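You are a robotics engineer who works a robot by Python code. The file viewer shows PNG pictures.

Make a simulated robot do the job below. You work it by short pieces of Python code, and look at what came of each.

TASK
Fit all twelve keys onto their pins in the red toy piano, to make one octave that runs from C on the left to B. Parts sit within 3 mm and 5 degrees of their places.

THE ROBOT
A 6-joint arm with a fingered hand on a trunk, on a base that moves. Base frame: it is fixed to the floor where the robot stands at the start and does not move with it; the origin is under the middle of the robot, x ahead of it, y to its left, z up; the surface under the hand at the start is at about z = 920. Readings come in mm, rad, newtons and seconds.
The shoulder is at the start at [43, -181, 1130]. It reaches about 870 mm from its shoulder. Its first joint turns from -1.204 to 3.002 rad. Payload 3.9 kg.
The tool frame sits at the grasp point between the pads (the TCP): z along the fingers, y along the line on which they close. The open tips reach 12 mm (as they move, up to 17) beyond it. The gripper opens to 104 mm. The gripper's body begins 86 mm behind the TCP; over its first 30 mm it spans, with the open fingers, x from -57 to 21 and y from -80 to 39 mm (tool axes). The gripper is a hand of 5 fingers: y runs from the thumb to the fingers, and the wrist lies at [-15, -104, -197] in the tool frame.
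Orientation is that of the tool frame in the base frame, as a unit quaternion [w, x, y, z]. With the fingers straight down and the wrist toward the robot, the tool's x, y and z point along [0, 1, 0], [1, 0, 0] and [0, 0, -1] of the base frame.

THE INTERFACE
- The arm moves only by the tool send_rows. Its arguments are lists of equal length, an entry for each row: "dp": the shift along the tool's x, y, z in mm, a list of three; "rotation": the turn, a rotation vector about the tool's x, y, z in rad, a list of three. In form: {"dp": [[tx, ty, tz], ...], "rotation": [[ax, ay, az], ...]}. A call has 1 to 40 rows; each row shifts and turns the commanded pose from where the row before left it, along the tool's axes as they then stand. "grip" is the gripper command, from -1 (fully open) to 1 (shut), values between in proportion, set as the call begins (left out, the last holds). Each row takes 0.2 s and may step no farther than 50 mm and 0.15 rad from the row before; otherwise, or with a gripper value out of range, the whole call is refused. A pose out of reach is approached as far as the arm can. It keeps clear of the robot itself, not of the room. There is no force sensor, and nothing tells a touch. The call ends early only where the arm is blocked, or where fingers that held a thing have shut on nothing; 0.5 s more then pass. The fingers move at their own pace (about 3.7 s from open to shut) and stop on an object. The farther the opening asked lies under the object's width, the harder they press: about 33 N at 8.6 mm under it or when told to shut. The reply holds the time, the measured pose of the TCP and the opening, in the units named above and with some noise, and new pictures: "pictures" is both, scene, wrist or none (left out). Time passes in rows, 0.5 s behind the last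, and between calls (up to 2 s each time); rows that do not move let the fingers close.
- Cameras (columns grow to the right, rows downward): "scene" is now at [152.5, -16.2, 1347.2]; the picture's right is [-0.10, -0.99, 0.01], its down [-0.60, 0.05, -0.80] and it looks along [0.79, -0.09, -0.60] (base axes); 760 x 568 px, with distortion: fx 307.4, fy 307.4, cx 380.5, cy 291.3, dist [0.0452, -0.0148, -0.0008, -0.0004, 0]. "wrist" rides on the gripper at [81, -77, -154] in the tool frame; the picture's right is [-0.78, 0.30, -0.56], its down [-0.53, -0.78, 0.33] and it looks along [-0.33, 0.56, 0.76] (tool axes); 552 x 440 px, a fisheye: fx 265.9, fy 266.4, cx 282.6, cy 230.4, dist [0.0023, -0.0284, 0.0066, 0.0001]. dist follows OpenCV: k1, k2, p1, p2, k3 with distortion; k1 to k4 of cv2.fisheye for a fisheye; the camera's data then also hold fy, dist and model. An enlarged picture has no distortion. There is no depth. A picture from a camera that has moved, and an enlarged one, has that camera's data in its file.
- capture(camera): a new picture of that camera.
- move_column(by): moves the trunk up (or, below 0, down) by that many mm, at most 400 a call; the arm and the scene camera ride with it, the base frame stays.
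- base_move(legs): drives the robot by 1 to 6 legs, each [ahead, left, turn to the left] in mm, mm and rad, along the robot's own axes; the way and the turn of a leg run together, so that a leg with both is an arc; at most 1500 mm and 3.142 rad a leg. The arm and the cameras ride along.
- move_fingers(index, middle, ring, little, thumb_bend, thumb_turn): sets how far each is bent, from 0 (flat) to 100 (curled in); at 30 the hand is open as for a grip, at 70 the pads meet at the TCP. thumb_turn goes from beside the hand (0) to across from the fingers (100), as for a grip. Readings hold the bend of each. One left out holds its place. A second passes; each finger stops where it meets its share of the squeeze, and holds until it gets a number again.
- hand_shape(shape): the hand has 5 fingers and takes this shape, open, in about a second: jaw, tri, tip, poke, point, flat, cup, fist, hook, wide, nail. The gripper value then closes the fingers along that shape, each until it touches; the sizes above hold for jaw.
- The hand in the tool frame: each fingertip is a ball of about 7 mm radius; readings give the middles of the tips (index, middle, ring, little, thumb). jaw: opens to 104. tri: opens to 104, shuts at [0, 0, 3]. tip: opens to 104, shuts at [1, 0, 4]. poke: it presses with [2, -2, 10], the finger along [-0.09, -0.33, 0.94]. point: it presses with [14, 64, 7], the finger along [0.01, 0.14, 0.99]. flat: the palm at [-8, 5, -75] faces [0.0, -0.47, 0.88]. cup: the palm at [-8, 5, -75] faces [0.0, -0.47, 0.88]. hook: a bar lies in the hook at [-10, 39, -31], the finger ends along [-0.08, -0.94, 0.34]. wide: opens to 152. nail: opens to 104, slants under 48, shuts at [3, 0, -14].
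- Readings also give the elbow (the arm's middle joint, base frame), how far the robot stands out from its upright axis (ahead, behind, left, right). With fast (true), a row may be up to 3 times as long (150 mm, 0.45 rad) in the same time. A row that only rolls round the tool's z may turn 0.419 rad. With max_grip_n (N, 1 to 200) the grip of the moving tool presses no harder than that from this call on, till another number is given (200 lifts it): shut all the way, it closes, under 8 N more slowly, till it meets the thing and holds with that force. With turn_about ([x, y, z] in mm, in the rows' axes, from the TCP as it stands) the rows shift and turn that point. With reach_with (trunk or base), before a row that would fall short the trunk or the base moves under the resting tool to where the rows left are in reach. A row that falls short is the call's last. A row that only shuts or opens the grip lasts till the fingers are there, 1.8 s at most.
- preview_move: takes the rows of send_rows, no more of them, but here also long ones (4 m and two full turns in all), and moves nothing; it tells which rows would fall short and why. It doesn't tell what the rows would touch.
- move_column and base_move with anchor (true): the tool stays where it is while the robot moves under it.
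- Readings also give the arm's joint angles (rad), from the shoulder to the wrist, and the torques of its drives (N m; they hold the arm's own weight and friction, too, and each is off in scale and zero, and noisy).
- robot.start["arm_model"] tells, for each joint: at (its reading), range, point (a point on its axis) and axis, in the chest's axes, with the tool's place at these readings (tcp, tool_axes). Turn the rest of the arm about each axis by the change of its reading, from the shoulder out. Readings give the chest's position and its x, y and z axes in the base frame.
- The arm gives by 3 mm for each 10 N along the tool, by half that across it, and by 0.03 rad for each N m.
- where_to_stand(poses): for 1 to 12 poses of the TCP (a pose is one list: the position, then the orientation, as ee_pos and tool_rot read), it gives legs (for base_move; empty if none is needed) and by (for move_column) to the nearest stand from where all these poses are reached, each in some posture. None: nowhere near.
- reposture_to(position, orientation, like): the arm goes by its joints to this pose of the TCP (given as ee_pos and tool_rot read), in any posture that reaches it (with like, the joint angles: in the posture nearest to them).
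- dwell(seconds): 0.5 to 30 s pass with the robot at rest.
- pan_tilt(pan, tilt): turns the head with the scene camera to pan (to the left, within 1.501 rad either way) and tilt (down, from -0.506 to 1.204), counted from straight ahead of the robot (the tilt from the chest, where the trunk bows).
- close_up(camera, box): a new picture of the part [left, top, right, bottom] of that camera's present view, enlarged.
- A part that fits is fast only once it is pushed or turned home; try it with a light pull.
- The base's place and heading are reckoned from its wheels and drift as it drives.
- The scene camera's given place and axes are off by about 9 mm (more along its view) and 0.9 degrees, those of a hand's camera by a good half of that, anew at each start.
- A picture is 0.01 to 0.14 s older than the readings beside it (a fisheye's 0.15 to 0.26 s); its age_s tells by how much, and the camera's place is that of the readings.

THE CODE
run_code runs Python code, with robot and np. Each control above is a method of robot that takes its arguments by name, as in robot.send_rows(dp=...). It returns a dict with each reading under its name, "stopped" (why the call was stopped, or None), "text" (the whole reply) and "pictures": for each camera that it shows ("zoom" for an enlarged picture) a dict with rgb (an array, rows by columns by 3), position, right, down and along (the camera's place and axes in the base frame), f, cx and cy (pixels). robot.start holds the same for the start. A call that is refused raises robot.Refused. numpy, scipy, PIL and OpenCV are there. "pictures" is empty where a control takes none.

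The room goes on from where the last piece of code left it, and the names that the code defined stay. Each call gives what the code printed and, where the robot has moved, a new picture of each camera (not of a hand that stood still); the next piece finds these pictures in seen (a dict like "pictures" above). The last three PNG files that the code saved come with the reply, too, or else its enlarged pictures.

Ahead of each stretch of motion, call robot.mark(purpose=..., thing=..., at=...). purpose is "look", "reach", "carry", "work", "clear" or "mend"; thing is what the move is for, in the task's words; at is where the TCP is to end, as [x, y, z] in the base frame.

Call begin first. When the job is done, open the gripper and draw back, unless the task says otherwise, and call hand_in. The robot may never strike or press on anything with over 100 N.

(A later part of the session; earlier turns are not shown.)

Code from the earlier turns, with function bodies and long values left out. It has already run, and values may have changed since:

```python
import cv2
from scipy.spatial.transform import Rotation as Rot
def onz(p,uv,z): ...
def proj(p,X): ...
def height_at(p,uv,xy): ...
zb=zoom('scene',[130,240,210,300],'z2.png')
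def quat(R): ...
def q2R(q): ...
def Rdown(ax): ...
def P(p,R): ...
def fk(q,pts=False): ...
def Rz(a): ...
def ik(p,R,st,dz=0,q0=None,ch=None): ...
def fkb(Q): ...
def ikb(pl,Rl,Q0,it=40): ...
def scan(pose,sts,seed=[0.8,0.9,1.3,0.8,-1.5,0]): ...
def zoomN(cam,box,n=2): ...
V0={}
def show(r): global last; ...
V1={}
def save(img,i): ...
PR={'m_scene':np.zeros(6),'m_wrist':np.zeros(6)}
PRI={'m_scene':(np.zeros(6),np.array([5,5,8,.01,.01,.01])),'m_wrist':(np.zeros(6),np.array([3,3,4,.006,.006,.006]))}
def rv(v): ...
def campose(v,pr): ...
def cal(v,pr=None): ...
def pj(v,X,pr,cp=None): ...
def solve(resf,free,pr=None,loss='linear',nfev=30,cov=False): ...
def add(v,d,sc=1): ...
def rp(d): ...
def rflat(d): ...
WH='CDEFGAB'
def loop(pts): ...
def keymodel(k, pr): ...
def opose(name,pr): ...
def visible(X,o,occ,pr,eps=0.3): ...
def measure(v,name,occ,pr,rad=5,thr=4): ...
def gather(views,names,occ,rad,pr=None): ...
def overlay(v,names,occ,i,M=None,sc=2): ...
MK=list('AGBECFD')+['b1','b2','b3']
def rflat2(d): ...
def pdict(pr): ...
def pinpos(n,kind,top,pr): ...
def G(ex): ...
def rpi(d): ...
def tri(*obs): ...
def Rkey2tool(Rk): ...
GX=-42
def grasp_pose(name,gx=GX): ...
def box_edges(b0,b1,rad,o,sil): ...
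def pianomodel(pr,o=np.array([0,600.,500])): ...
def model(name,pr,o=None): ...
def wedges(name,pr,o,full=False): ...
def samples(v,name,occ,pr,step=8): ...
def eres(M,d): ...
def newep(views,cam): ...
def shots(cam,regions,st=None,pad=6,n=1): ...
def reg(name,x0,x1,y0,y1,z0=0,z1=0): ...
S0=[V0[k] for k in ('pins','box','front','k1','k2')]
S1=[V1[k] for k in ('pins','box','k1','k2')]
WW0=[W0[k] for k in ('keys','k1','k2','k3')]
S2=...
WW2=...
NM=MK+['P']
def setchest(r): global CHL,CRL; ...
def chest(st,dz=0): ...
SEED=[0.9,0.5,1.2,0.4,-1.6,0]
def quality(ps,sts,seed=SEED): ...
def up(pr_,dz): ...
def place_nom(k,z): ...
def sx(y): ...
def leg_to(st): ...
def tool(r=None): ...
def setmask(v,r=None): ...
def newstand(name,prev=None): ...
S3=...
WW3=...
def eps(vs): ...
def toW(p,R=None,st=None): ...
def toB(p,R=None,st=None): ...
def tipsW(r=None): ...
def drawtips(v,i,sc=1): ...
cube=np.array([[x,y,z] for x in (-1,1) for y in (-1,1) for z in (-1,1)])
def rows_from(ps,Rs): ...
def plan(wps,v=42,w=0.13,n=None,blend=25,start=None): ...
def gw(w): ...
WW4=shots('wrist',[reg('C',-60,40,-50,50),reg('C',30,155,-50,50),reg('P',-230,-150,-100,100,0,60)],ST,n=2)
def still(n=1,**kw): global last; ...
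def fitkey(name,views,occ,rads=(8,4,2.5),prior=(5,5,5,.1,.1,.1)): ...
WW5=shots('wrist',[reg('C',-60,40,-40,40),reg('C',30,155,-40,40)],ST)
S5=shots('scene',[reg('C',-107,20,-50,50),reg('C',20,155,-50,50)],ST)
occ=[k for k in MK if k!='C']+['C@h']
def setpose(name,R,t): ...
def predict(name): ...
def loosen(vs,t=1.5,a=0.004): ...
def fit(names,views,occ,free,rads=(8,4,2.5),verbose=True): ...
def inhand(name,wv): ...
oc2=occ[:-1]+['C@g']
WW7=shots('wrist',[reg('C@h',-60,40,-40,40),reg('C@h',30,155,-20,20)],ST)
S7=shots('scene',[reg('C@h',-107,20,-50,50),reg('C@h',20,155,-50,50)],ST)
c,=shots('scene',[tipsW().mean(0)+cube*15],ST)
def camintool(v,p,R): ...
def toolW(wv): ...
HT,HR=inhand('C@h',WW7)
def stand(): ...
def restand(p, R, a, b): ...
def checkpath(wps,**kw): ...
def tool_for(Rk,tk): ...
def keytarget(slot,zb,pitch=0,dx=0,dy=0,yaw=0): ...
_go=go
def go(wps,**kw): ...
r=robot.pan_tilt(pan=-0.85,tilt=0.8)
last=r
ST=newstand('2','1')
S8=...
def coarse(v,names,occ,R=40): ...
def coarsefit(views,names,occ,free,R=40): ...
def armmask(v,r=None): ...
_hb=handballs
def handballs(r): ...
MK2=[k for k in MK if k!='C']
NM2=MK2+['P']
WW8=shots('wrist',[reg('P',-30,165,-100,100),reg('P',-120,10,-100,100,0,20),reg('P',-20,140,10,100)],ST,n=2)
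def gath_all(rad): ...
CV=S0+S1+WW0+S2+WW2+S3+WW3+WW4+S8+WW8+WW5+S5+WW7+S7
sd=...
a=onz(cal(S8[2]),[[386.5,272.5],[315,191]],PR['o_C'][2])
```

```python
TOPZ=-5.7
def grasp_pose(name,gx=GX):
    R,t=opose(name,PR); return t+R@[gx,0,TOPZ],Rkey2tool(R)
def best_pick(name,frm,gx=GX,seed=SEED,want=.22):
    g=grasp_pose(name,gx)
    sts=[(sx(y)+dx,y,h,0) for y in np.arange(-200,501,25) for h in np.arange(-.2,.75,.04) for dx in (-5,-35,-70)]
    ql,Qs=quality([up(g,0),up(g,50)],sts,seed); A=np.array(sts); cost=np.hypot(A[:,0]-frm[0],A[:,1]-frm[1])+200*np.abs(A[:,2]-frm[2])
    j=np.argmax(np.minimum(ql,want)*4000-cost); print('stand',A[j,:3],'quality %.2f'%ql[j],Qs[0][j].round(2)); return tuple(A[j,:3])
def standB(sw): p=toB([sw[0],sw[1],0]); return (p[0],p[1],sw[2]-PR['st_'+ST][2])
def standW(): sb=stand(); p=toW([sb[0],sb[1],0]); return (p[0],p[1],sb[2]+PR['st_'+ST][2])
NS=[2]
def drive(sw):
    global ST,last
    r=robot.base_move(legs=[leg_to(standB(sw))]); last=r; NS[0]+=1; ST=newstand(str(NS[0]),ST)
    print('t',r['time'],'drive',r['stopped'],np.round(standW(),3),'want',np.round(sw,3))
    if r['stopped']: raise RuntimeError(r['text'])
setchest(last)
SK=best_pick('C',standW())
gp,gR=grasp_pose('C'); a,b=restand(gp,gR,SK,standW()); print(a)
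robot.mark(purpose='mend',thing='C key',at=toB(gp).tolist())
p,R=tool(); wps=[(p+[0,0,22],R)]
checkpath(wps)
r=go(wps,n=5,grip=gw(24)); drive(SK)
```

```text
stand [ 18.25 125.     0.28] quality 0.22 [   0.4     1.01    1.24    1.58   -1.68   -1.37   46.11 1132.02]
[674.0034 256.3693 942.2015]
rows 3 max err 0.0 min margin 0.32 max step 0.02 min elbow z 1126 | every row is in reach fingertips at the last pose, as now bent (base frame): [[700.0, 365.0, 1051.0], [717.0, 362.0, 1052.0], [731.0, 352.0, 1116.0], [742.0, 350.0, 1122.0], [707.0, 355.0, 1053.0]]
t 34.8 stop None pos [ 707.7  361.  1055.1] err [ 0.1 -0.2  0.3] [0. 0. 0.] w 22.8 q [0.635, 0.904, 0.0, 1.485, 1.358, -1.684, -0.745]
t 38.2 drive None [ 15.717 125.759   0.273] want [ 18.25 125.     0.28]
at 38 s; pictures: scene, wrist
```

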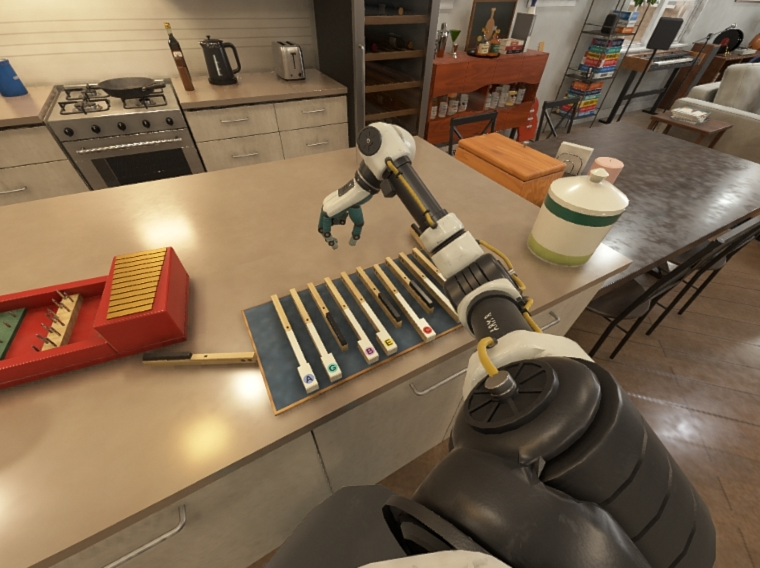

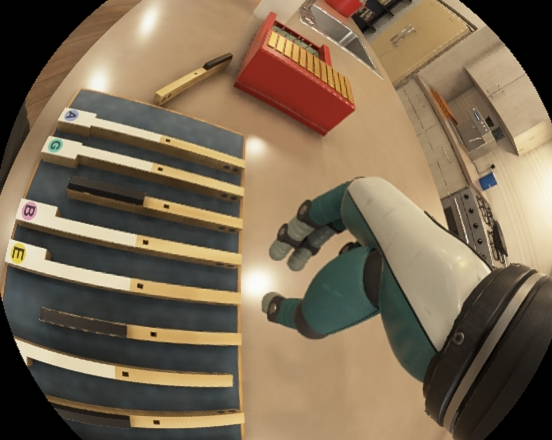

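```python
ONMAT=list(MK); PLACED=[]
def world(): return ONMAT+['P']+PLACED
def masked(vs):
    for v in vs: setmask(v)
    return vs
def localize(regs,R=60,names=None):
    vs=masked(shots('scene',regs,ST,pad=12)); names=names or world()
    coarsefit(vs,names,world(),['st_'+ST],R=R); fit(names,vs,world(),['st_'+ST]+eps(vs),rads=(6,3,2)); return vs
def matreg(): return np.concatenate([reg(k,-100,130,0,0) for k in ONMAT if k not in ('b4','b5')] or [reg(k,-100,130,-30,30) for k in ONMAT])
vs=localize([reg('P',-230,10,-100,100,0,60),matreg()])
a=onz(cal(V1['kL']),[[0,0]],940)
pb=onz(cal(dict(zb,cam='scene')) if False else cal(V0['full']),[[247,347],[291,361]],940)
PR['o_b5']=np.r_[pb[0],np.arctan2(*(pb[0]-pb[1])[1::-1]),0,0]; PRI['o_b5']=(PR['o_b5'].copy(),np.array([20,20,2,.2,3e-4,3e-4])); PR['w_b5']=np.array([12.55,0])
vb=masked(shots('scene',[reg('b5',-100,125,-20,20)],ST))+[V0['kL'],V1['kL']]
coarsefit(vb,['b5'],['b5'],['o_b5']); fit(['b5'],vb,['b5'],['o_b5'],rads=(12,8,4,2)); ONMAT.append('b5')
overlay(vb[0],['b5'],['b5'],1,sc=1)
gp,gR=toB(*grasp_pose('C')); wps=[(gp+[0,0,70],gR),(gp+[0,0,28],gR)]
rows=checkpath(wps); assert rows[:,6].max()<1
r=go(wps)
```

```text
shift [13 -6] 0.64; shift [6 2] 0.76; 
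s25:P 426/0.14/0.95; s25:A 140/0.18/0.81; s25:G 147/0.07/0.99; s25:B 143/0.11/0.99; s25:E 135/0.09/0.99; s25:C 133/0.11/0.99; s25:F 74/0.11/1.00; s25:b1 121/0.09/0.97; s25:b2 116/0.08/0.99; s25:b3 112/0.11/0.99;
  st_3 [-1.5788  0.7494 -0.0049] sd [0.1446 0.1751 0.0003]
  e_s25 [ 0.0002 -0.0002  0.0134 -0.0001 -0.0001  0.    ] sd [0.1    0.1    0.084  0.0001 0.0001 0.0003]
shift [15 32] 0.28; shift [-14   5] 0.22; shift [ 2 -5] 0.24; 
s26:b5 81/0.93/0.54; s1:b5 66/0.99/0.52; s2:b5 71/0.96/0.52;
  o_b5 [549.9358 162.8539 947.3361   1.1176  -0.      -0.    ] sd [0.5699 0.1624 0.6297 0.0008 0.0003 0.0003]
rows 6 max err 0.0 min margin 0.28 max step 0.17 min elbow z 1134 | every row is in reach fingertips at the last pose, as now bent (base frame): [[549.0, -237.0, 966.0], [567.0, -239.0, 966.0], [580.0, -266.0, 1025.0], [592.0, -268.0, 1032.0], [554.0, -277.0, 967.0]]
t 39.8 stop None pos [ 557.  -256.   968.9] err [ 0.78  0.39 -1.3 ] [-0.0022 -0.0039  0.0039] w 22.8 q [0.387, 1.08, 0.0, 1.318, 1.646, -1.672, -1.306]
at 40 s; pictures: scene, wrist, z1.png
```

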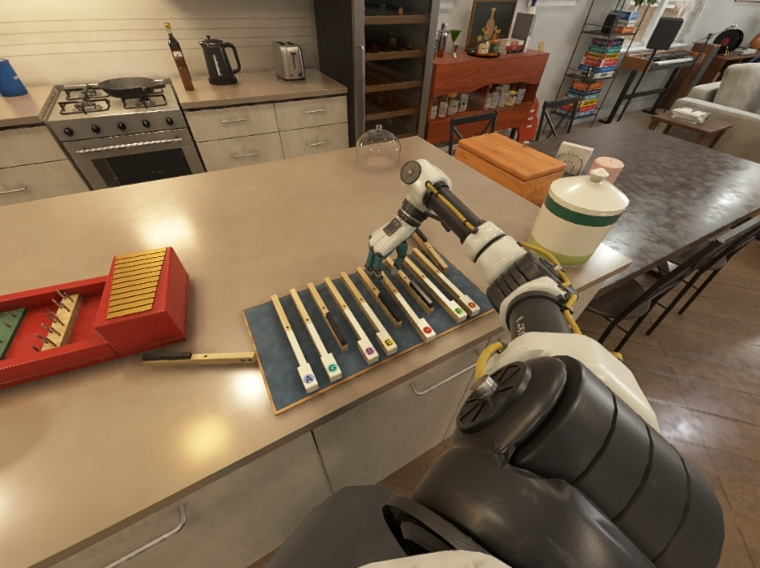

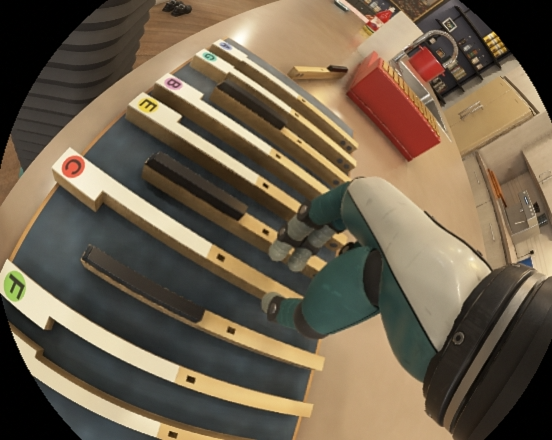

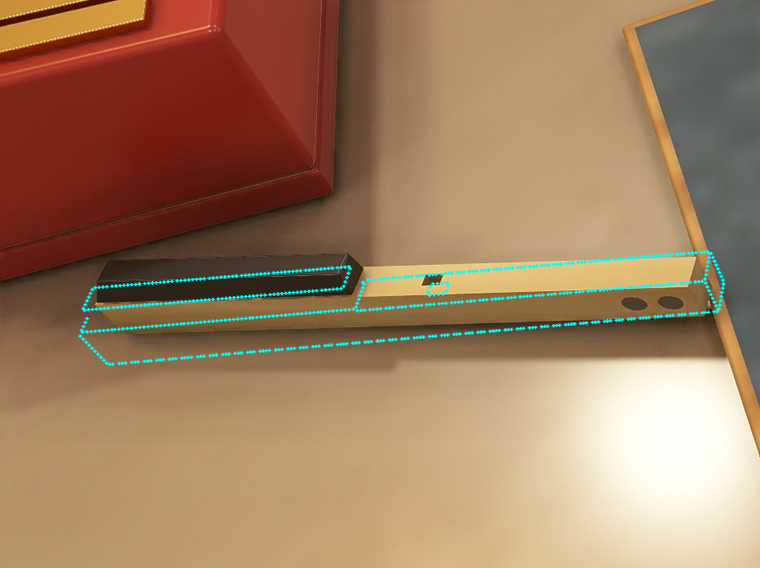

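```python
pb=onz(cal(vb[0]),[[432,280],[693,270]],940)
PR['o_b5']=np.r_[pb[0],np.arctan2(*(pb[0]-pb[1])[1::-1]),0,0]; PRI['o_b5']=(PR['o_b5'].copy(),np.array([20,20,2,.2,3e-4,3e-4])); fit(['b5'],vb,['b5'],['o_b5'],rads=(6,4,2))
def see_hand(k):
    global WV
    WV=masked(shots('wrist',[reg(k,-60,40,-45,45),reg(k,30,150 if k in WH else 120,-25,45)],ST)); loosen(WV,2,.003)
    sv=masked(shots('scene',[reg(k,-100,150,-50,50)],ST))
    PRI['o_'+k]=(PR['o_'+k].copy(),np.array([1,1,.1,.01,3e-4,3e-4]))
    fit(ONMAT,WV+sv,world(),eps(WV+sv)+['o_'+k],rads=(10,6,3,2)); return inhand(k,WV)
def rel(p,R,wv=None):
    pt,Rt=toolW(wv or WV); p0,R0=tool(); D=R0@Rt.T; return p0+D@(p-pt),D@R
def grip(k,gx=GX,force=12):
    global HT,HR,HELD
    see_hand(k); g=grasp_pose(k,gx); go([rel(*g)],n=4); still(1,grip=1,max_grip_n=force)
    Rk,tk=opose(k,PR); HT,HR=g[1].T@(tk-g[0]),g[1].T@Rk; HELD=k+'@h'; ONMAT.remove(k)
    assert 7<last['grip_width']<14
def see_held(extra=[],scene=None,rads=(12,8,4,2)):
    global WV,SV,HT,HR
    predict(HELD); k=HELD; L=155 if k[0] in WH else 120
    WV=masked(shots('wrist',[reg(k,-40,50,-35,45),reg(k,40,L,-20,25)]+extra,ST)); loosen(WV,2,.003)
    SV=masked(shots('scene',scene or [reg(k,-110,L,-50,50,-40,0)],ST))
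    PRI['o_'+k]=(PR['o_'+k].copy(),np.array([5,5,5,.1,.1,.1]))
    fit(world()+[k],WV+SV,world()+[k],eps(WV+SV)+['o_'+k],rads=rads); HT,HR=inhand(k,WV); print(last['fingertips'])
grip('C')
robot.mark(purpose='carry',thing='C key',at=[850,340,985])
p,R=tool(); go([(p+[0,0,40],R)],n=5); see_held()
a,=shots('wrist',[tipsW().mean(0)+cube*15],ST); c,=shots('scene',[tipsW().mean(0)+cube*15],ST); save(a['rgb'],2); save(c['rgb'],3)
```

```text
s26:b5 232/0.51/0.83; s1:b5 223/0.27/0.94; s2:b5 206/0.40/0.89;
  o_b5 [560.2789 164.9189 941.6818   1.0515   0.0001  -0.0001] sd [0.2765 0.107  0.2938 0.0004 0.0003 0.0003]

  e_s28 [ 0.0481 -0.0429  0.0021 -0.0002 -0.0002  0.0001] sd [0.0864 0.0753 0.0879 0.0001 0.0001 0.0001]
  e_w27 [ 0.3956 -0.1363  6.0886 -0.0018  0.0001 -0.0004] sd [0.1398 0.0862 0.082  0.0005 0.0006 0.0002]
  o_C [ 511.5856 -254.1318  947.8995    3.0416    0.0001   -0.    ] sd [0.0669 0.0291 0.0469 0.0004 0.0003 0.0003]
in hand: hole [40.9379  1.445  26.785 ] rot [-0.0009  0.0041 -0.0032] top at tcp [ 0.    1.58 26.95]
t 41.2 stop None pos [ 557.7 -254.9  946.5] err [-0.62 -0.43 10.25] [-0.0172 -0.0072 -0.0047] w 22.9 q [0.417, 1.018, 0.0, 1.232, 1.595, -1.681, -1.379]
Traceback (most recent call last):
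  File "code38", line 24, in <module>
    grip('C')
    ~~~~^^^^^
  File "code38", line 14, in grip
    see_hand(k); g=grasp_pose(k,gx); go([rel(*g)],n=4); still(1,grip=1,max_grip_n=force)
                                     ~~^^^^^^^^^^^^^^^
  File "code33", line 5, in go
    if r['stopped'] or np.linalg.norm(tool()[0]-wps[-1][0])>8: raise RuntimeError('move fell short: %s'%r['stopped'])
                                                               ^^^^^^^^^^^^^^^^^^^^^^^^^^^^^^^^^^^^^^^^^^^^^^^^^^^^^^
RuntimeError: move fell short: None
at 41 s; pictures: scene, wrist, 201_zoom.png, 202_zoom.png, 204_zoom.png
```

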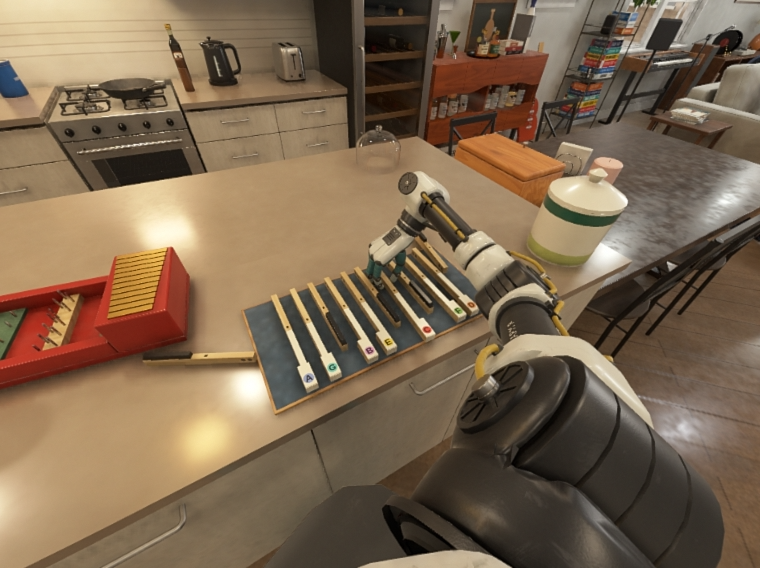

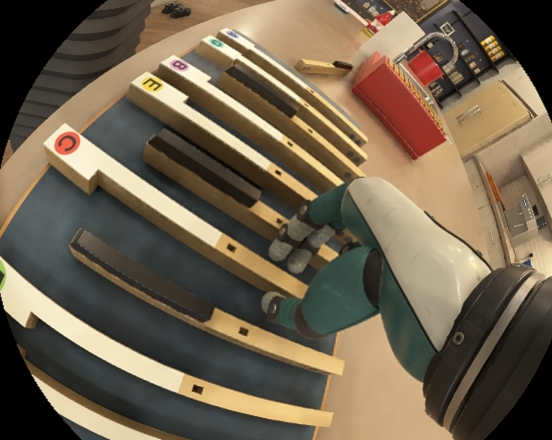

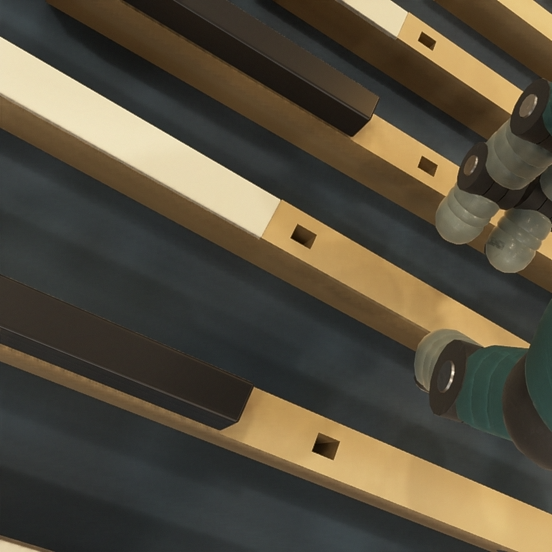

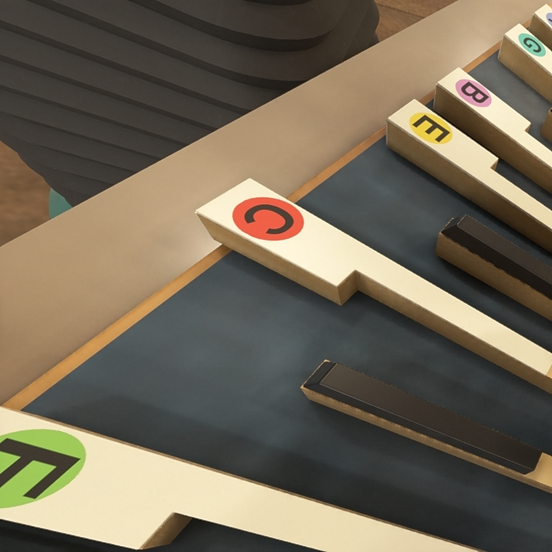

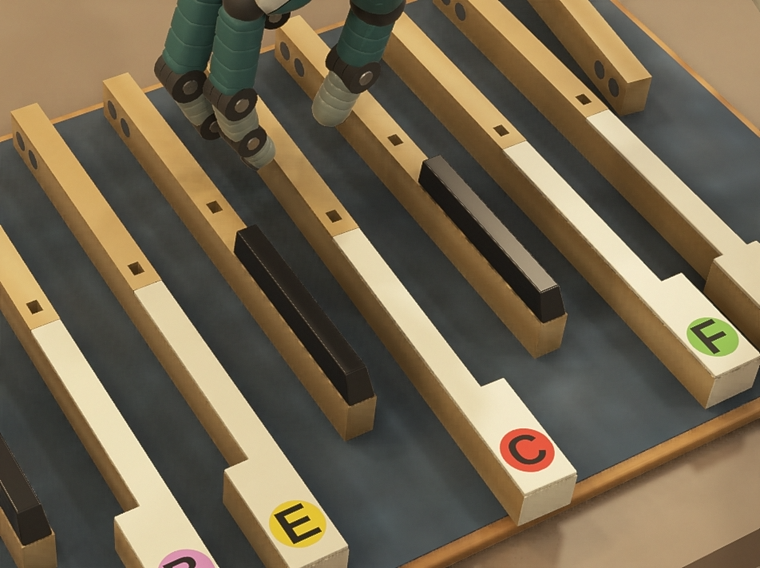

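```python
print(last['text'])
WVa=WV
see_hand('C'); print(toolW(WV)[0],toW(tool()[0]))
a,=shots('wrist',[tipsW().mean(0)+cube*28],ST); c,=shots('scene',[tipsW().mean(0)+cube*28],ST); drawtips(a,1,2); drawtips(c,2,2)
```

```text
time: 41.2
ee_pos: [557.7, -254.9, 946.5]
tool_rot: [0.004, 0.046, 0.999, 0.01]
grip_width: 22.9
shape: tri
bend: [60.0, 64.0, 95.0, 96.0, 61.0, 100.0]
fingertips: [[9.0, 19.2, 4.2], [-7.9, 15.9, 2.3], [-25.1, -7.5, -55.5], [-36.8, -7.9, -62.0], [-0.6, -19.8, 2.3]]
joint angles: [0.417, 1.018, 0.0, 1.232, 1.595, -1.681, -1.379]
joint torques: [4.06, 7.74, -0.38, 2.16, -0.22, 0.01, -0.07]
elbow: [253.0, -289.4, 1135.2]
joints allow a turn about the tool's z of: [0.698, -0.349]
trunk travel left (down, up): [-386.0, 72.0]
robot x, y, heading: [17.6, 123.0, 0.288]
stands out: [475.0, 309.0, 295.0, 678.0]
chest position: [-5.8, 116.3, 1282.7]
chest axes: [[0.9597, 0.2806, -0.0137], [-0.2806, 0.9598, 0.0028], [0.0139, 0.0012, 0.9999]]
head pan, tilt: [-0.852, 0.801]

  e_s30 [ 0.0313 -0.0246  0.0235 -0.0003 -0.0002  0.    ] sd [0.087  0.0767 0.0883 0.0001 0.0001 0.0001]
  e_w29 [ 0.394  -0.6886  0.0679  0.0015  0.0018 -0.0016] sd [0.1458 0.0671 0.11   0.0005 0.0007 0.0003]
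  o_C [ 511.5567 -254.1111  947.9363    3.0414    0.0002    0.    ] sd [0.0766 0.0324 0.0483 0.0004 0.0003 0.0003]
in hand: hole [42.428  -0.0873 -7.3132] rot [ 0.0024 -0.001   0.0045] top at tcp [ 0.   -0.28 -7.36]
[ 553.7944 -258.0598  940.5869] [ 554.8571 -256.8984  946.5   ]
at 42 s; pictures: z1.png, z2.png
```

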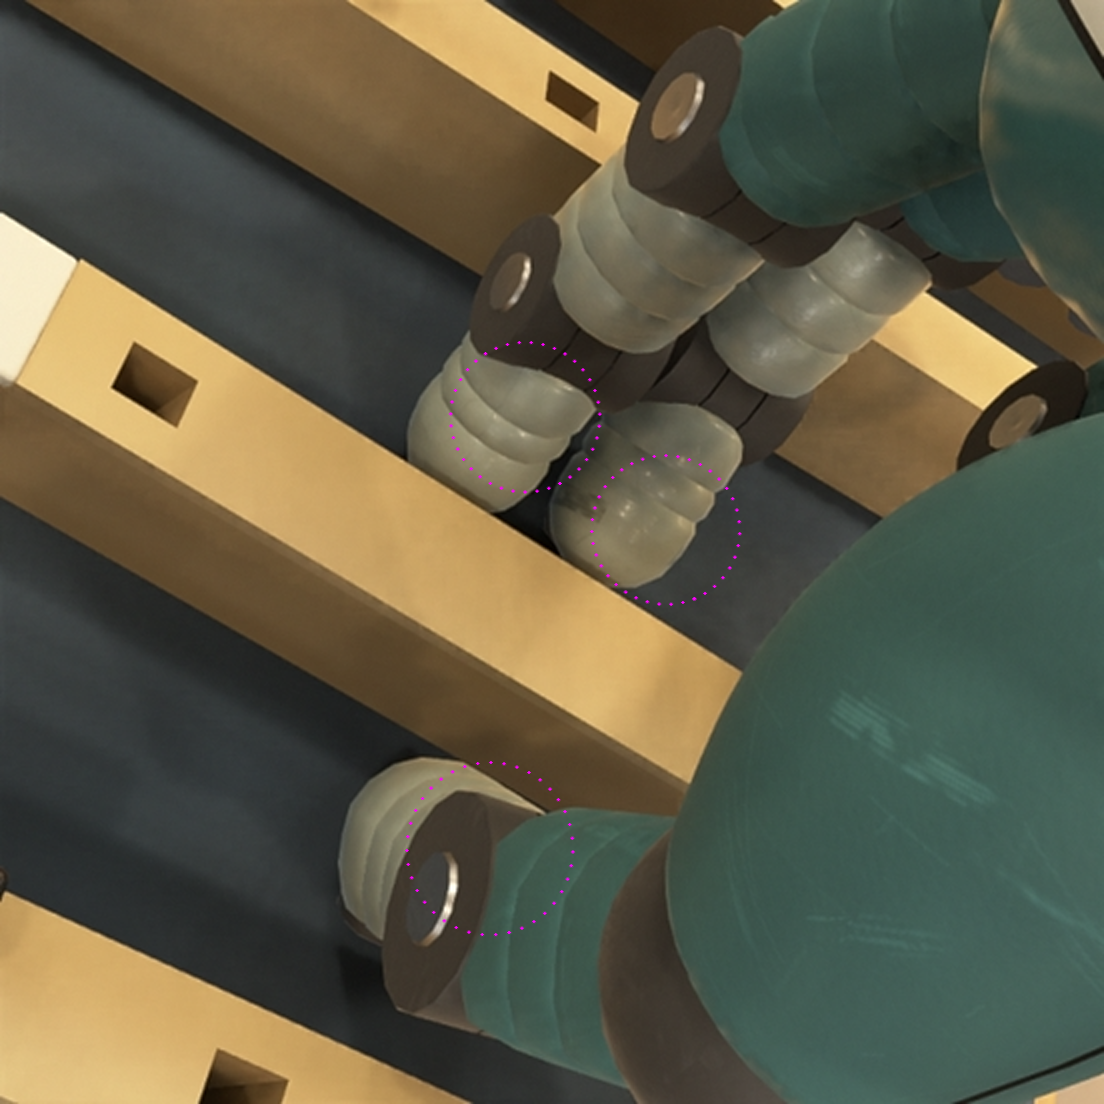

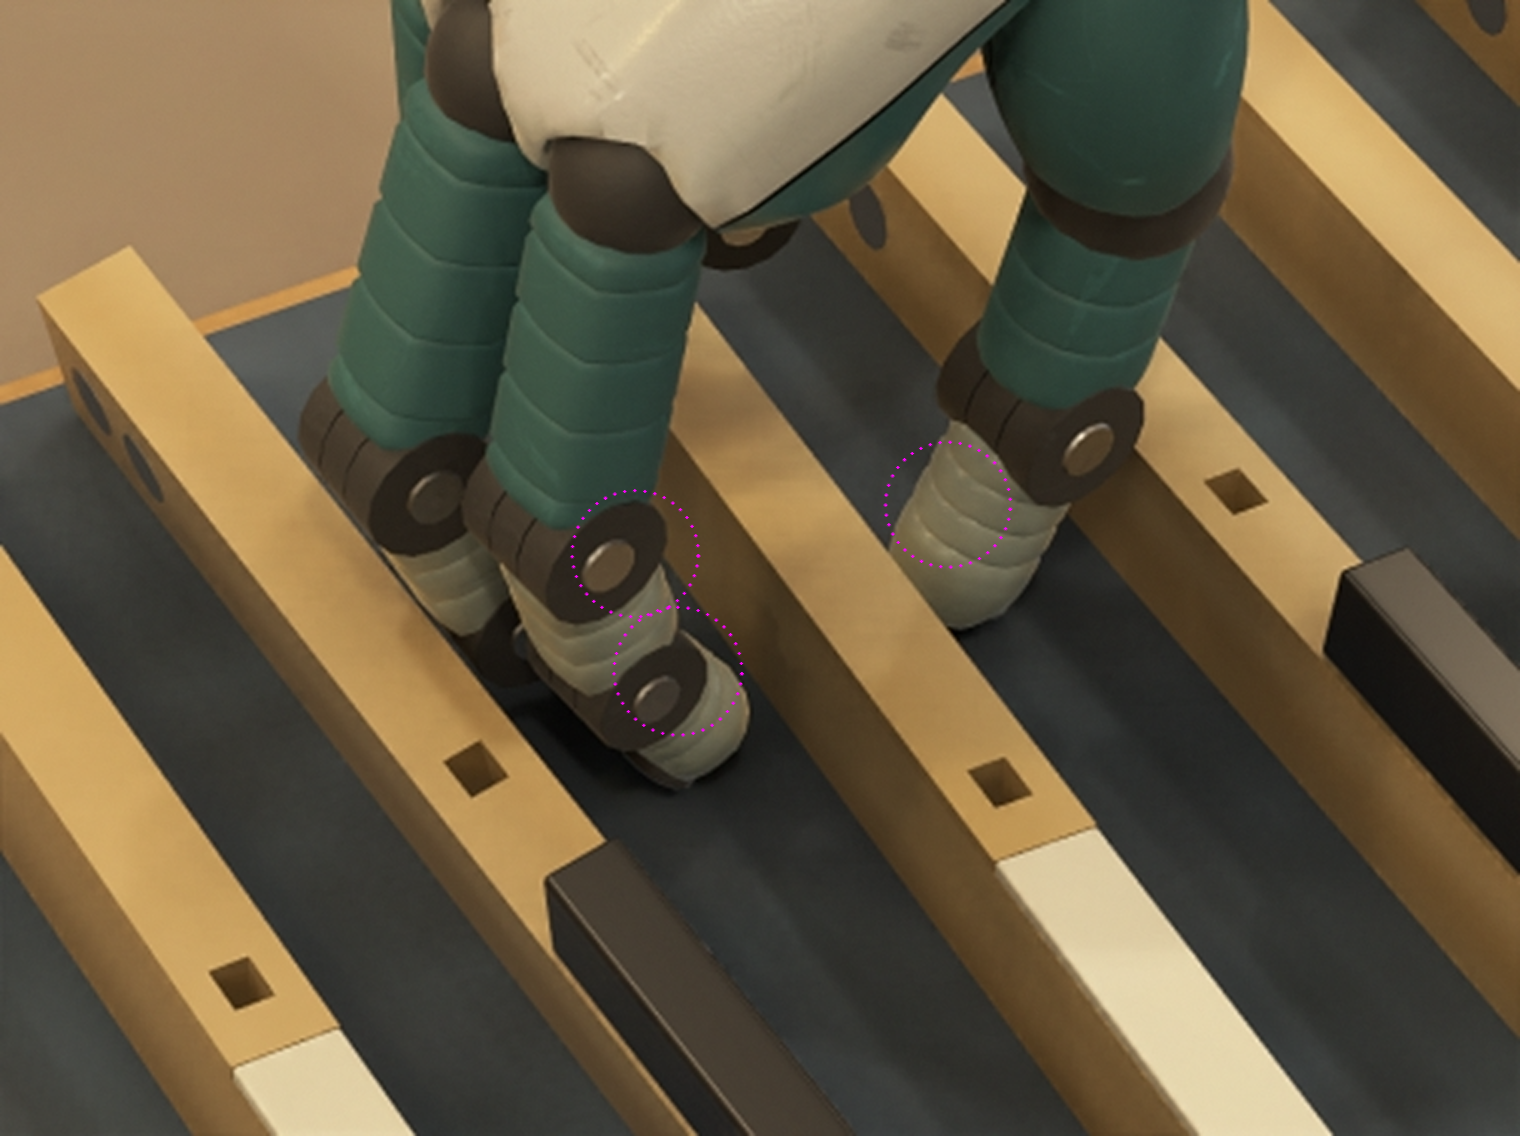

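```python
r=robot.capture(camera='wrist'); print(r['text'],r['taken'],r['pictures']['wrist']['position'])
print(WVa[0]['position'],WV[0]['position'])
pv=robot.preview_move(dp=[[0,0,0]],rotation=[[0,0,0]]); print(pv.keys(),pv['text'])
def tipsW(r=None):
    p,R=toolW(WV); return np.array(last['fingertips'])[[0,1,4]]@R.T+p
see_hand('C'); print(toolW(WV)[0])
sv=masked(shots('scene',[reg('C',-100,150,-50,50)],ST))
for k in ('b2','b3'):
    o=PR['o_'+k].copy(); PRI['o_'+k]=(o,np.array([3,3,.1,.03,3e-4,3e-4])); fit([k],WV+sv,world(),['o_'+k],verbose=False); print(k,PR['o_'+k]-o)
a,=shots('wrist',[tipsW().mean(0)+cube*20],ST); c,=shots('scene',[tipsW().mean(0)+cube*15],ST); drawtips(a,1,1); drawtips(c,2,1)
```

```text
taken  [ 468.7 -325.1 1094.4]
[ 465.7 -326.1 1122.5] [ 468.7 -325.1 1094.4]
dict_keys(['stopped', 'text', 'every row is in reach', 'fingertips at the last pose, as now bent (base frame)', 'pictures']) every row is in reach
fingertips at the last pose, as now bent (base frame): [[550.0, -236.0, 935.0], [568.0, -237.0, 934.0], [582.0, -265.0, 993.0], [594.0, -267.0, 999.0], [555.0, -275.0, 935.0]]

  e_s34 [ 0.0308 -0.0242  0.0247 -0.0003 -0.0003  0.    ] sd [0.0871 0.0767 0.0883 0.0001 0.0001 0.0001]
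  e_w33 [ 0.3876 -0.6843  0.0773  0.0014  0.0018 -0.0016] sd [0.146  0.0672 0.1105 0.0005 0.0007 0.0003]
  o_C [ 511.5523 -254.1121  947.9465    3.0413    0.0002    0.    ] sd [0.0769 0.0324 0.0484 0.0004 0.0003 0.0003]
in hand: hole [42.4287 -0.0875 -7.316 ] rot [ 0.0024 -0.0011  0.0046] top at tcp [ 0.   -0.28 -7.36]
[ 553.7907 -258.0611  940.595 ]
b2 [ 0.4256  0.4106  0.1106 -0.0156 -0.      0.    ]
b3 [-0.0005  0.0569 -0.2617 -0.0002  0.0001 -0.    ]
at 42 s; pictures: scene, wrist, z1.png, z2.png
```

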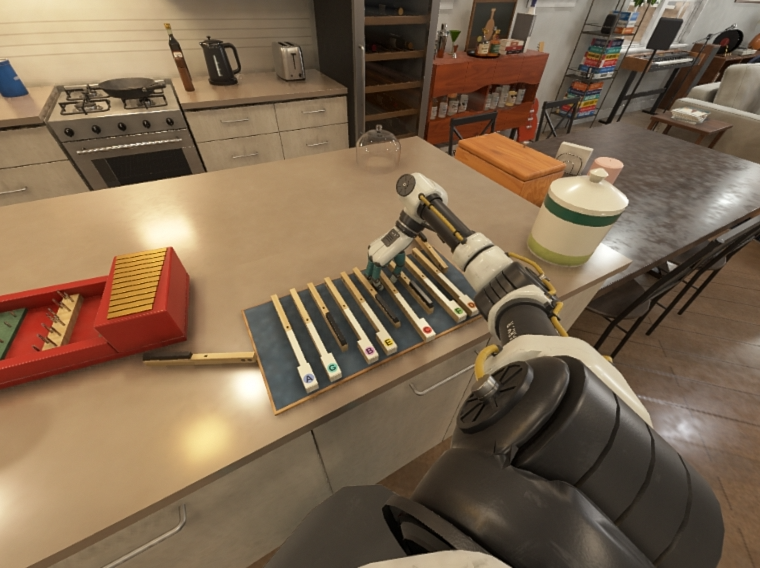

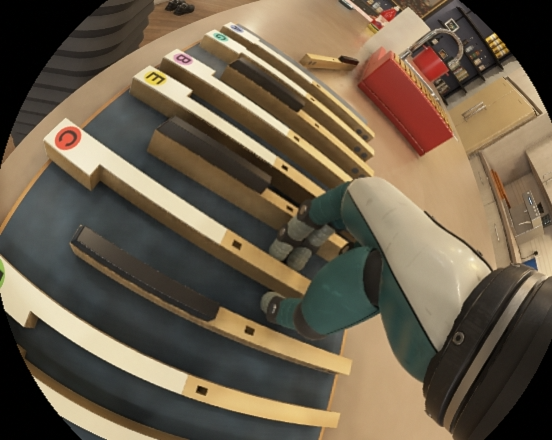

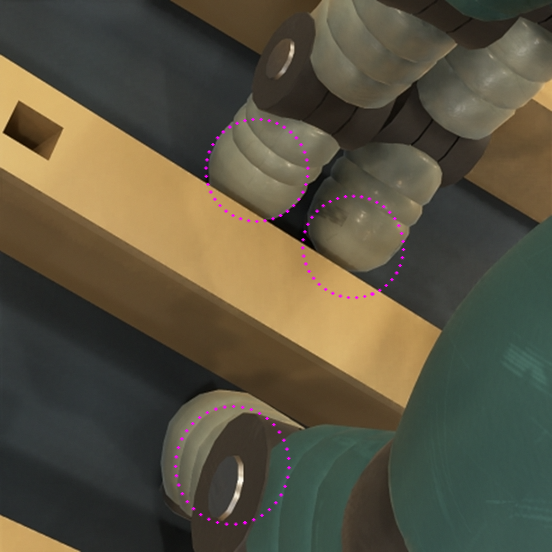

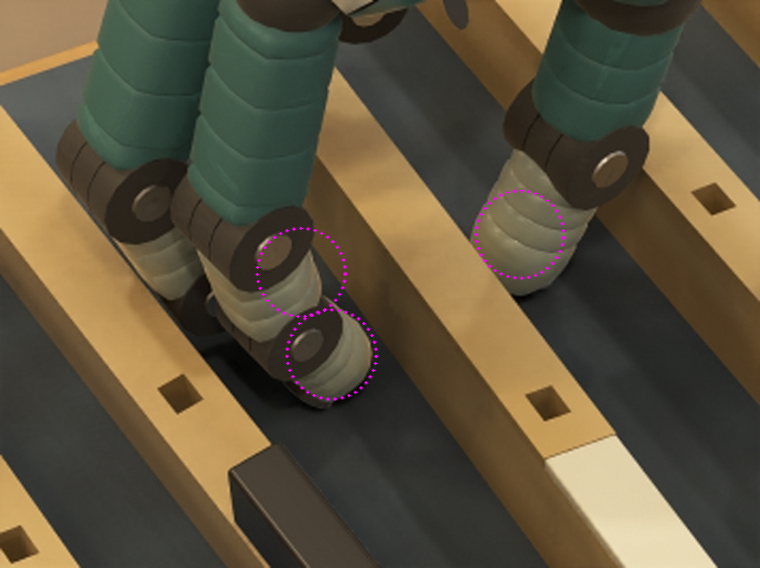

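```python
def _go(wps,pad=1,**kw):
    pk={k:kw.pop(k) for k in ('v','w','n','blend') if k in kw}
    dp,ro=rows_from(*plan(wps,**pk)); dp+=[[0,0,0]]*pad; ro+=[[0,0,0]]*pad
    r=robot.send_rows(dp=dp,rotation=ro,**kw); global last; last=r
    p,R=tool(); print('t',r['time'],'stop',r['stopped'],'pos',p,'err',(p-wps[-1][0]).round(2),Rot.from_matrix(wps[-1][1].T@R).as_rotvec().round(4),'w',r['grip_width'],'q',r['joint angles'],'tq',r['joint torques'])
    for l in r['text'].split('\n'):
        if 'reach' in l or 'block' in l or 'short' in l: print('!!',l)
    return r
o=PR['o_b2'].copy(); PRI['o_b2']=(o,np.array([3,3,1,.03,3e-4,.1])); fit(['b2'],WV+sv,world(),['o_b2'])
robot.mark(purpose='mend',thing='C key',at=[557,-255,942])
last=robot.send_rows(dp=[[0,0,-2],[0,0,-3],[0,0,-1],[0,0,0]],rotation=[[0,0,0]]*4,grip=gw(19)); show(last); print(last['fingertips'])
see_hand('C'); print(toolW(WV)[0])
sv=masked(shots('scene',[reg('C',-100,150,-50,50)],ST)); fit(['b2'],WV+sv,world(),['o_b2'])
overlay(WV[0],ONMAT,world(),1,sc=1); overlay(sv[0],ONMAT,world(),2,sc=1)
```

```text
w33:b2 42/1.42/0.36; w33:b2 43/0.92/0.51; s35:b2 98/1.13/0.45;
  o_b2 [ 541.0362 -214.8864  948.6963    3.0569   -0.0003   -0.1016] sd [0.1855 0.0807 0.1087 0.0013 0.0003 0.0054]
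{'stopped': None, 'time': 43.2, 'ee_pos': [558.4, -256.5, 942.8], 'tool_rot': [-0.001, 0.046, 0.999, 0.002], 'grip_width': 17.5, 'joint angles': [0.412, 1.016, 0.0, 1.251, 1.58, -1.686, -1.361], 'robot x, y, heading': [17.6, 123.1, 0.288], 'chest position': [-3.1, 114.9, 1282.4], 'elbow': [257.5, -286.1, 1135.2]}
[[8.5, 16.0, 2.0], [-8.9, 12.5, 3.4], [-24.6, -6.9, -63.1], [-36.4, -7.5, -68.2], [0.8, -12.5, 1.6]]

  e_s39 [ 0.042  -0.066  -0.0137 -0.0002 -0.0002 -0.0001] sd [0.0874 0.0769 0.0887 0.0001 0.0001 0.0002]
  e_w38 [-1.4081 -1.2849 -1.2293  0.     -0.0004 -0.0004] sd [0.1566 0.0726 0.1131 0.0005 0.0008 0.0003]
  o_C [ 510.8119 -258.8841  948.1005    3.0051    0.0001    0.    ] sd [0.114  0.0609 0.0773 0.0009 0.0003 0.0003]
in hand: hole [42.6701 -4.5394 -4.4193] rot [ 0.0042 -0.0028  0.0413] top at tcp [ 0.04 -6.3  -4.54]
[ 553.7105 -258.3996  943.5894]
w38:b2 124/0.43/0.90; w38:b2 72/0.22/1.00; s40:b2 190/0.07/1.00;
  o_b2 [ 541.5139 -211.3122  947.7481    3.0984   -0.0003   -0.0009] sd [0.0924 0.0323 0.0437 0.0005 0.0003 0.0025]
at 43 s; pictures: scene, wrist, z1.png, z2.png
```

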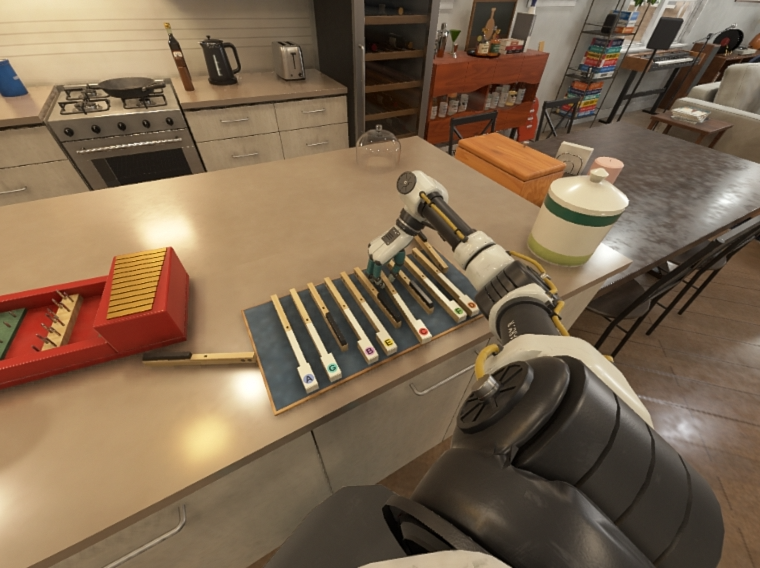

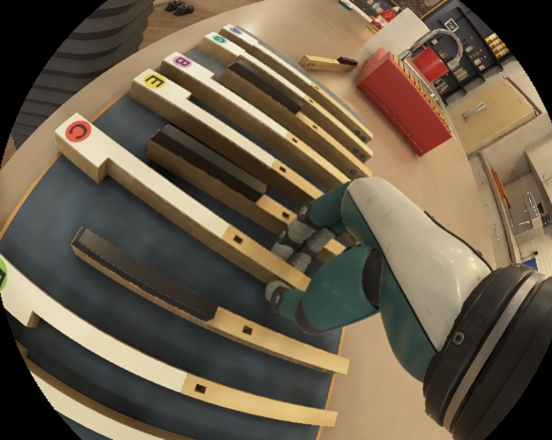

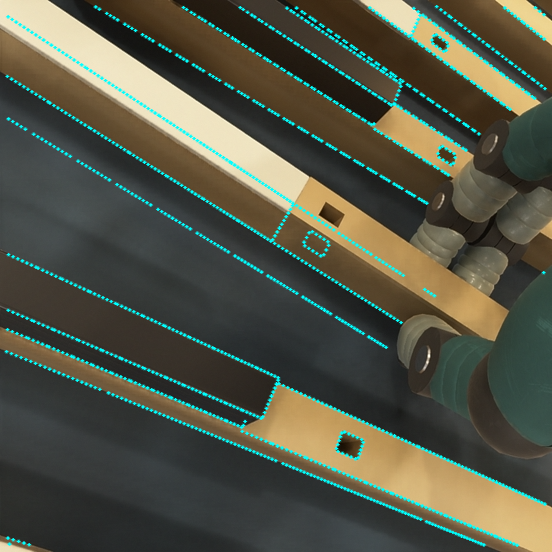

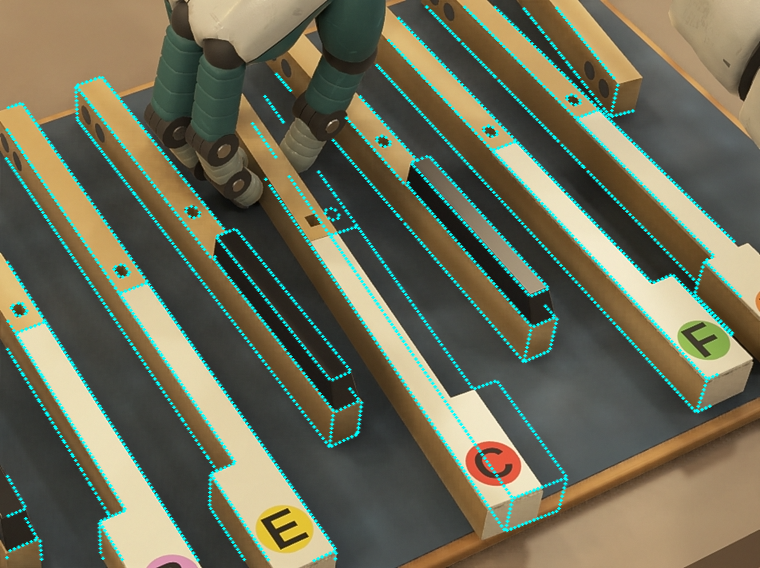

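```python
robot.mark(purpose='reach',thing='C key',at=[558,-256,942])
p,R=tool(); go([(p+[0,0,-1.3],R)],n=1,pad=0); still(1,grip=1,max_grip_n=12)
HT=np.array([42.4,2,-5.5]); HR=Rkey2tool(rv([0.02,0,0.04])); HELD='C@h'; ONMAT.remove('C')
robot.mark(purpose='carry',thing='C key',at=[850,340,985])
p,R=tool(); go([(p+[0,0,40],R)],n=5)
def see_held(extra=[],scene=None,rads=(8,4,2),coarse_=False,free=[]):
    global WV,SV,HT,HR
    predict(HELD); k=HELD; L=155 if k[0] in WH else 120
    WV=masked(shots('wrist',[reg(k,-40,50,-35,45),reg(k,40,L,-20,25)]+extra,ST)); loosen(WV,2,.003)
    SV=masked(shots('scene',scene or [reg(k,-110,L,-50,50,-40,0)],ST))
    PRI['o_'+k]=(PR['o_'+k].copy(),np.array([3,3,3,.1,.1,.05]))
    if coarse_:
        fit(world(),WV,world()+[k],eps(WV),rads=(10,5,2),verbose=False)
        p,R=toolW(WV); best=None
        for yw in np.arange(-.12,.121,.01):
            for pt in (-.04,-.02,0,.02):
                D=rv([0,pt,yw]); setpose(k,R@D@HR,p+R@D@HT); M=gather(WV[:2]+SV,[k],[k],4); sc=np.sum(np.exp(-eres(M,PR)**2/12))
                if best is None or sc>best[0]: best=(sc,PR['o_'+k].copy(),yw,pt)
        PR['o_'+k]=best[1]; print('search',best[2:])
    fit(world()+[k],WV+SV,world()+[k],eps(WV+SV)+['o_'+k]+free,rads=rads); HT,HR=inhand(k,WV); print(last['fingertips'])
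see_held(coarse_=True)
overlay(SV[0],[HELD],world(),1,sc=1)
a,=shots('wrist',[tipsW().mean(0)+cube*15],ST); c,=shots('scene',[tipsW().mean(0)+cube*15],ST); save(a['rgb'],2); save(c['rgb'],3)
```

```text
t 44.0 stop None pos [ 558.1 -255.5  941.7] err [-0.3  1.   0.2] [0.0001 0.002  0.    ] w 19.6 q [0.408, 1.014, 0.0, 1.25, 1.58, -1.682, -1.363] tq [7.37, 12.17, -0.41, 3.72, 0.11, 0.27, 0.01]
t 45.3 None [558.6, -255.6, 942.0] w 8.9 [[8.6, 10.2, 3.7], [-9.3, 10.6, 3.7], [-24.4, -8.7, -59.7], [-35.8, -7.4, -65.5], [0.0, -13.1, 2.1]] [68.0, 68.0, 98.0, 99.0, 65.0, 100.0]
t 46.7 stop None pos [ 557.  -256.6  981.3] err [-1.6 -1.  -0.7] [-0.0001 -0.002  -0.    ] w 8.1 q [0.429, 1.075, 0.0, 1.309, 1.641, -1.714, -1.293] tq [7.82, 12.04, -0.21, 3.39, 0.0, 0.16, 0.0]
search (np.float64(-0.03000000000000004), -0.04)
w41:C@h 150/0.35/0.99; w41:C@h 167/0.31/0.96; s42:C@h 152/0.21/0.98;
  e_s42 [ 0.0418 -0.0341 -0.0263 -0.0003 -0.      0.0001] sd [0.0869 0.0771 0.0888 0.0001 0.0001 0.0002]
  e_w41 [-1.1483 -0.1442 -1.9356 -0.0006 -0.0013  0.0019] sd [0.1631 0.0954 0.1134 0.0006 0.0007 0.0003]
  o_C@h [ 512.2978 -254.8729  985.5123    3.0268    0.0419    0.0213] sd [0.0847 0.0489 0.0869 0.0005 0.0009 0.0025]
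in hand: hole [41.0969 -0.2264 -5.3912] rot [ 0.0235 -0.0436  0.0203] top at tcp [ 0.05 -1.04 -7.19]
[[8.6, 10.2, 3.7], [-9.3, 10.6, 3.7], [-25.3, -5.4, -65.8], [-37.2, -5.2, -70.7], [0.0, -13.4, 3.0]]
at 47 s; pictures: scene, wrist, z1.png, z2.png, z3.png
```

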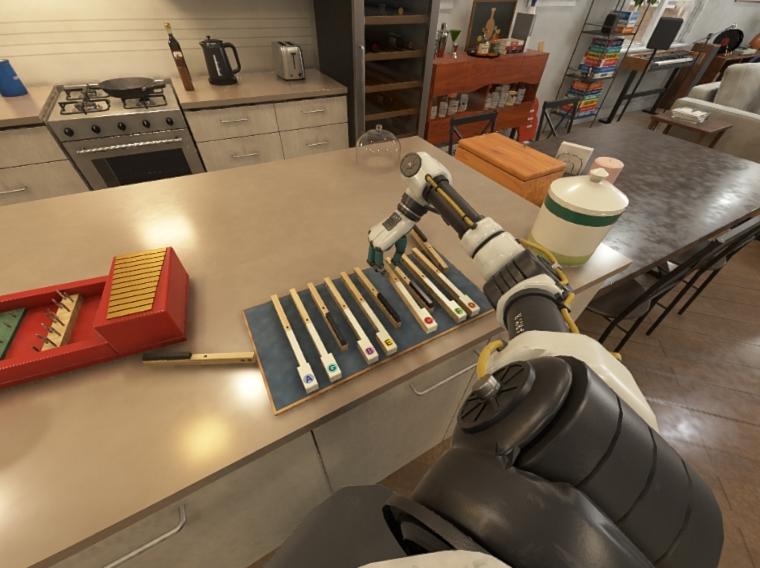

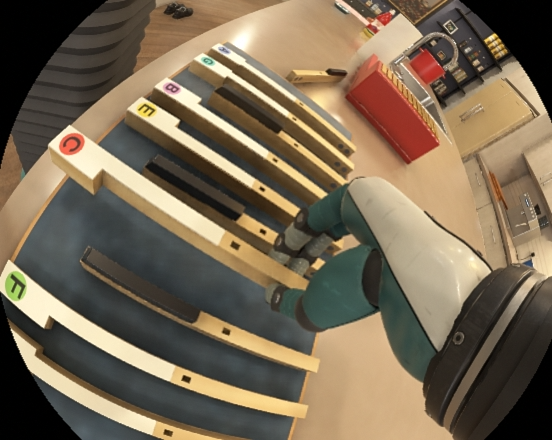

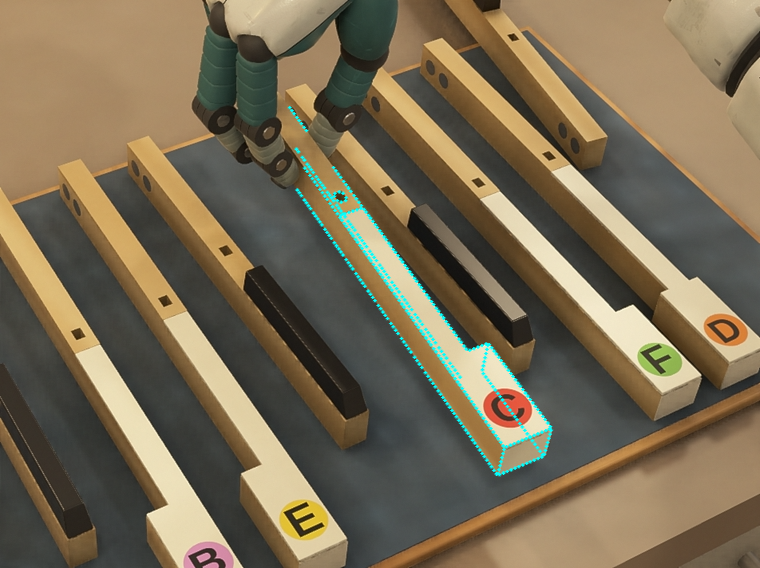

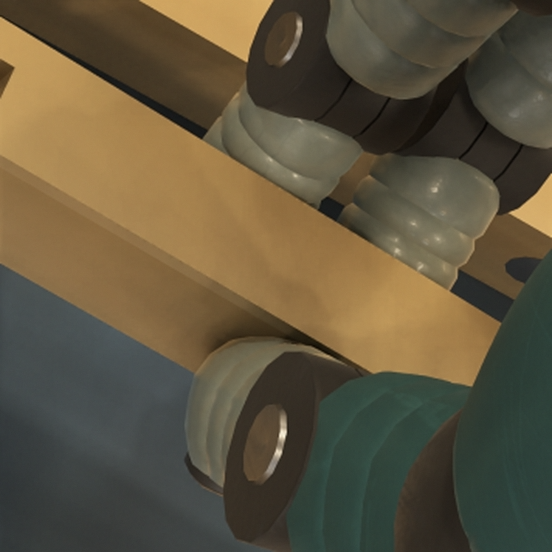

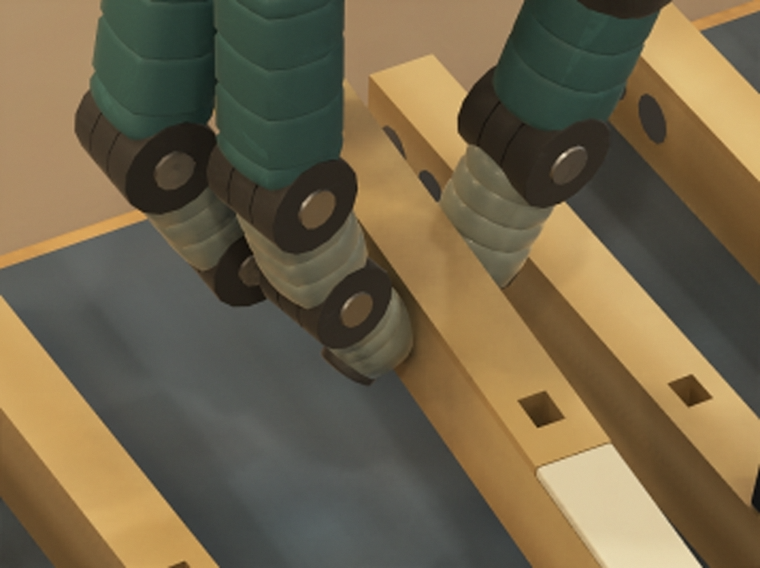

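```python
def carry(slot,SPW,zb=100,lift=35):
    hp,hR=tool_for(*keytarget(slot,zb,0.03)); cp_,cR_=toB(*restand(hp,hR,SPW,standW()))
    p,R=tool(); d=cp_-p; d[2]=0; wps=[(p+d/np.linalg.norm(d)*min(25,max(0,p[2]-955))+[0,0,lift],R),(cp_,cR_)]
    rows=checkpath(wps); assert rows[:,6].max()<1 and rows[:,7].min()>.03
    go(wps,pad=0); assert last['grip_width']>6
    drive(SPW); assert last['grip_width']>6
SPW=(sx(440)-5,440,.62)
carry('C',SPW)
```

```text
rows 19 max err 0.0 min margin 0.17 max step 0.14 min elbow z 1116 | every row is in reach fingertips at the last pose, as now bent (base frame): [[767.0, -232.0, 1065.0], [759.0, -248.0, 1065.0], [736.0, -254.0, 1134.0], [730.0, -265.0, 1139.0], [743.0, -229.0, 1065.0]]
t 51.7 stop None pos [ 753.7 -235.3 1066. ] err [-0.09  0.98 -1.5 ] [ 0.0045 -0.0053 -0.0012] w 8.3 q [0.969, 0.51, 0.0, 1.037, 0.017, -1.431, 0.457] tq [13.28, 5.72, -0.35, 6.94, -1.06, 0.89, 0.0]
t 54.5 drive None [ 43.131 448.634   0.626] want [ 39.04 440.     0.62]
at 55 s; pictures: scene, wrist
```

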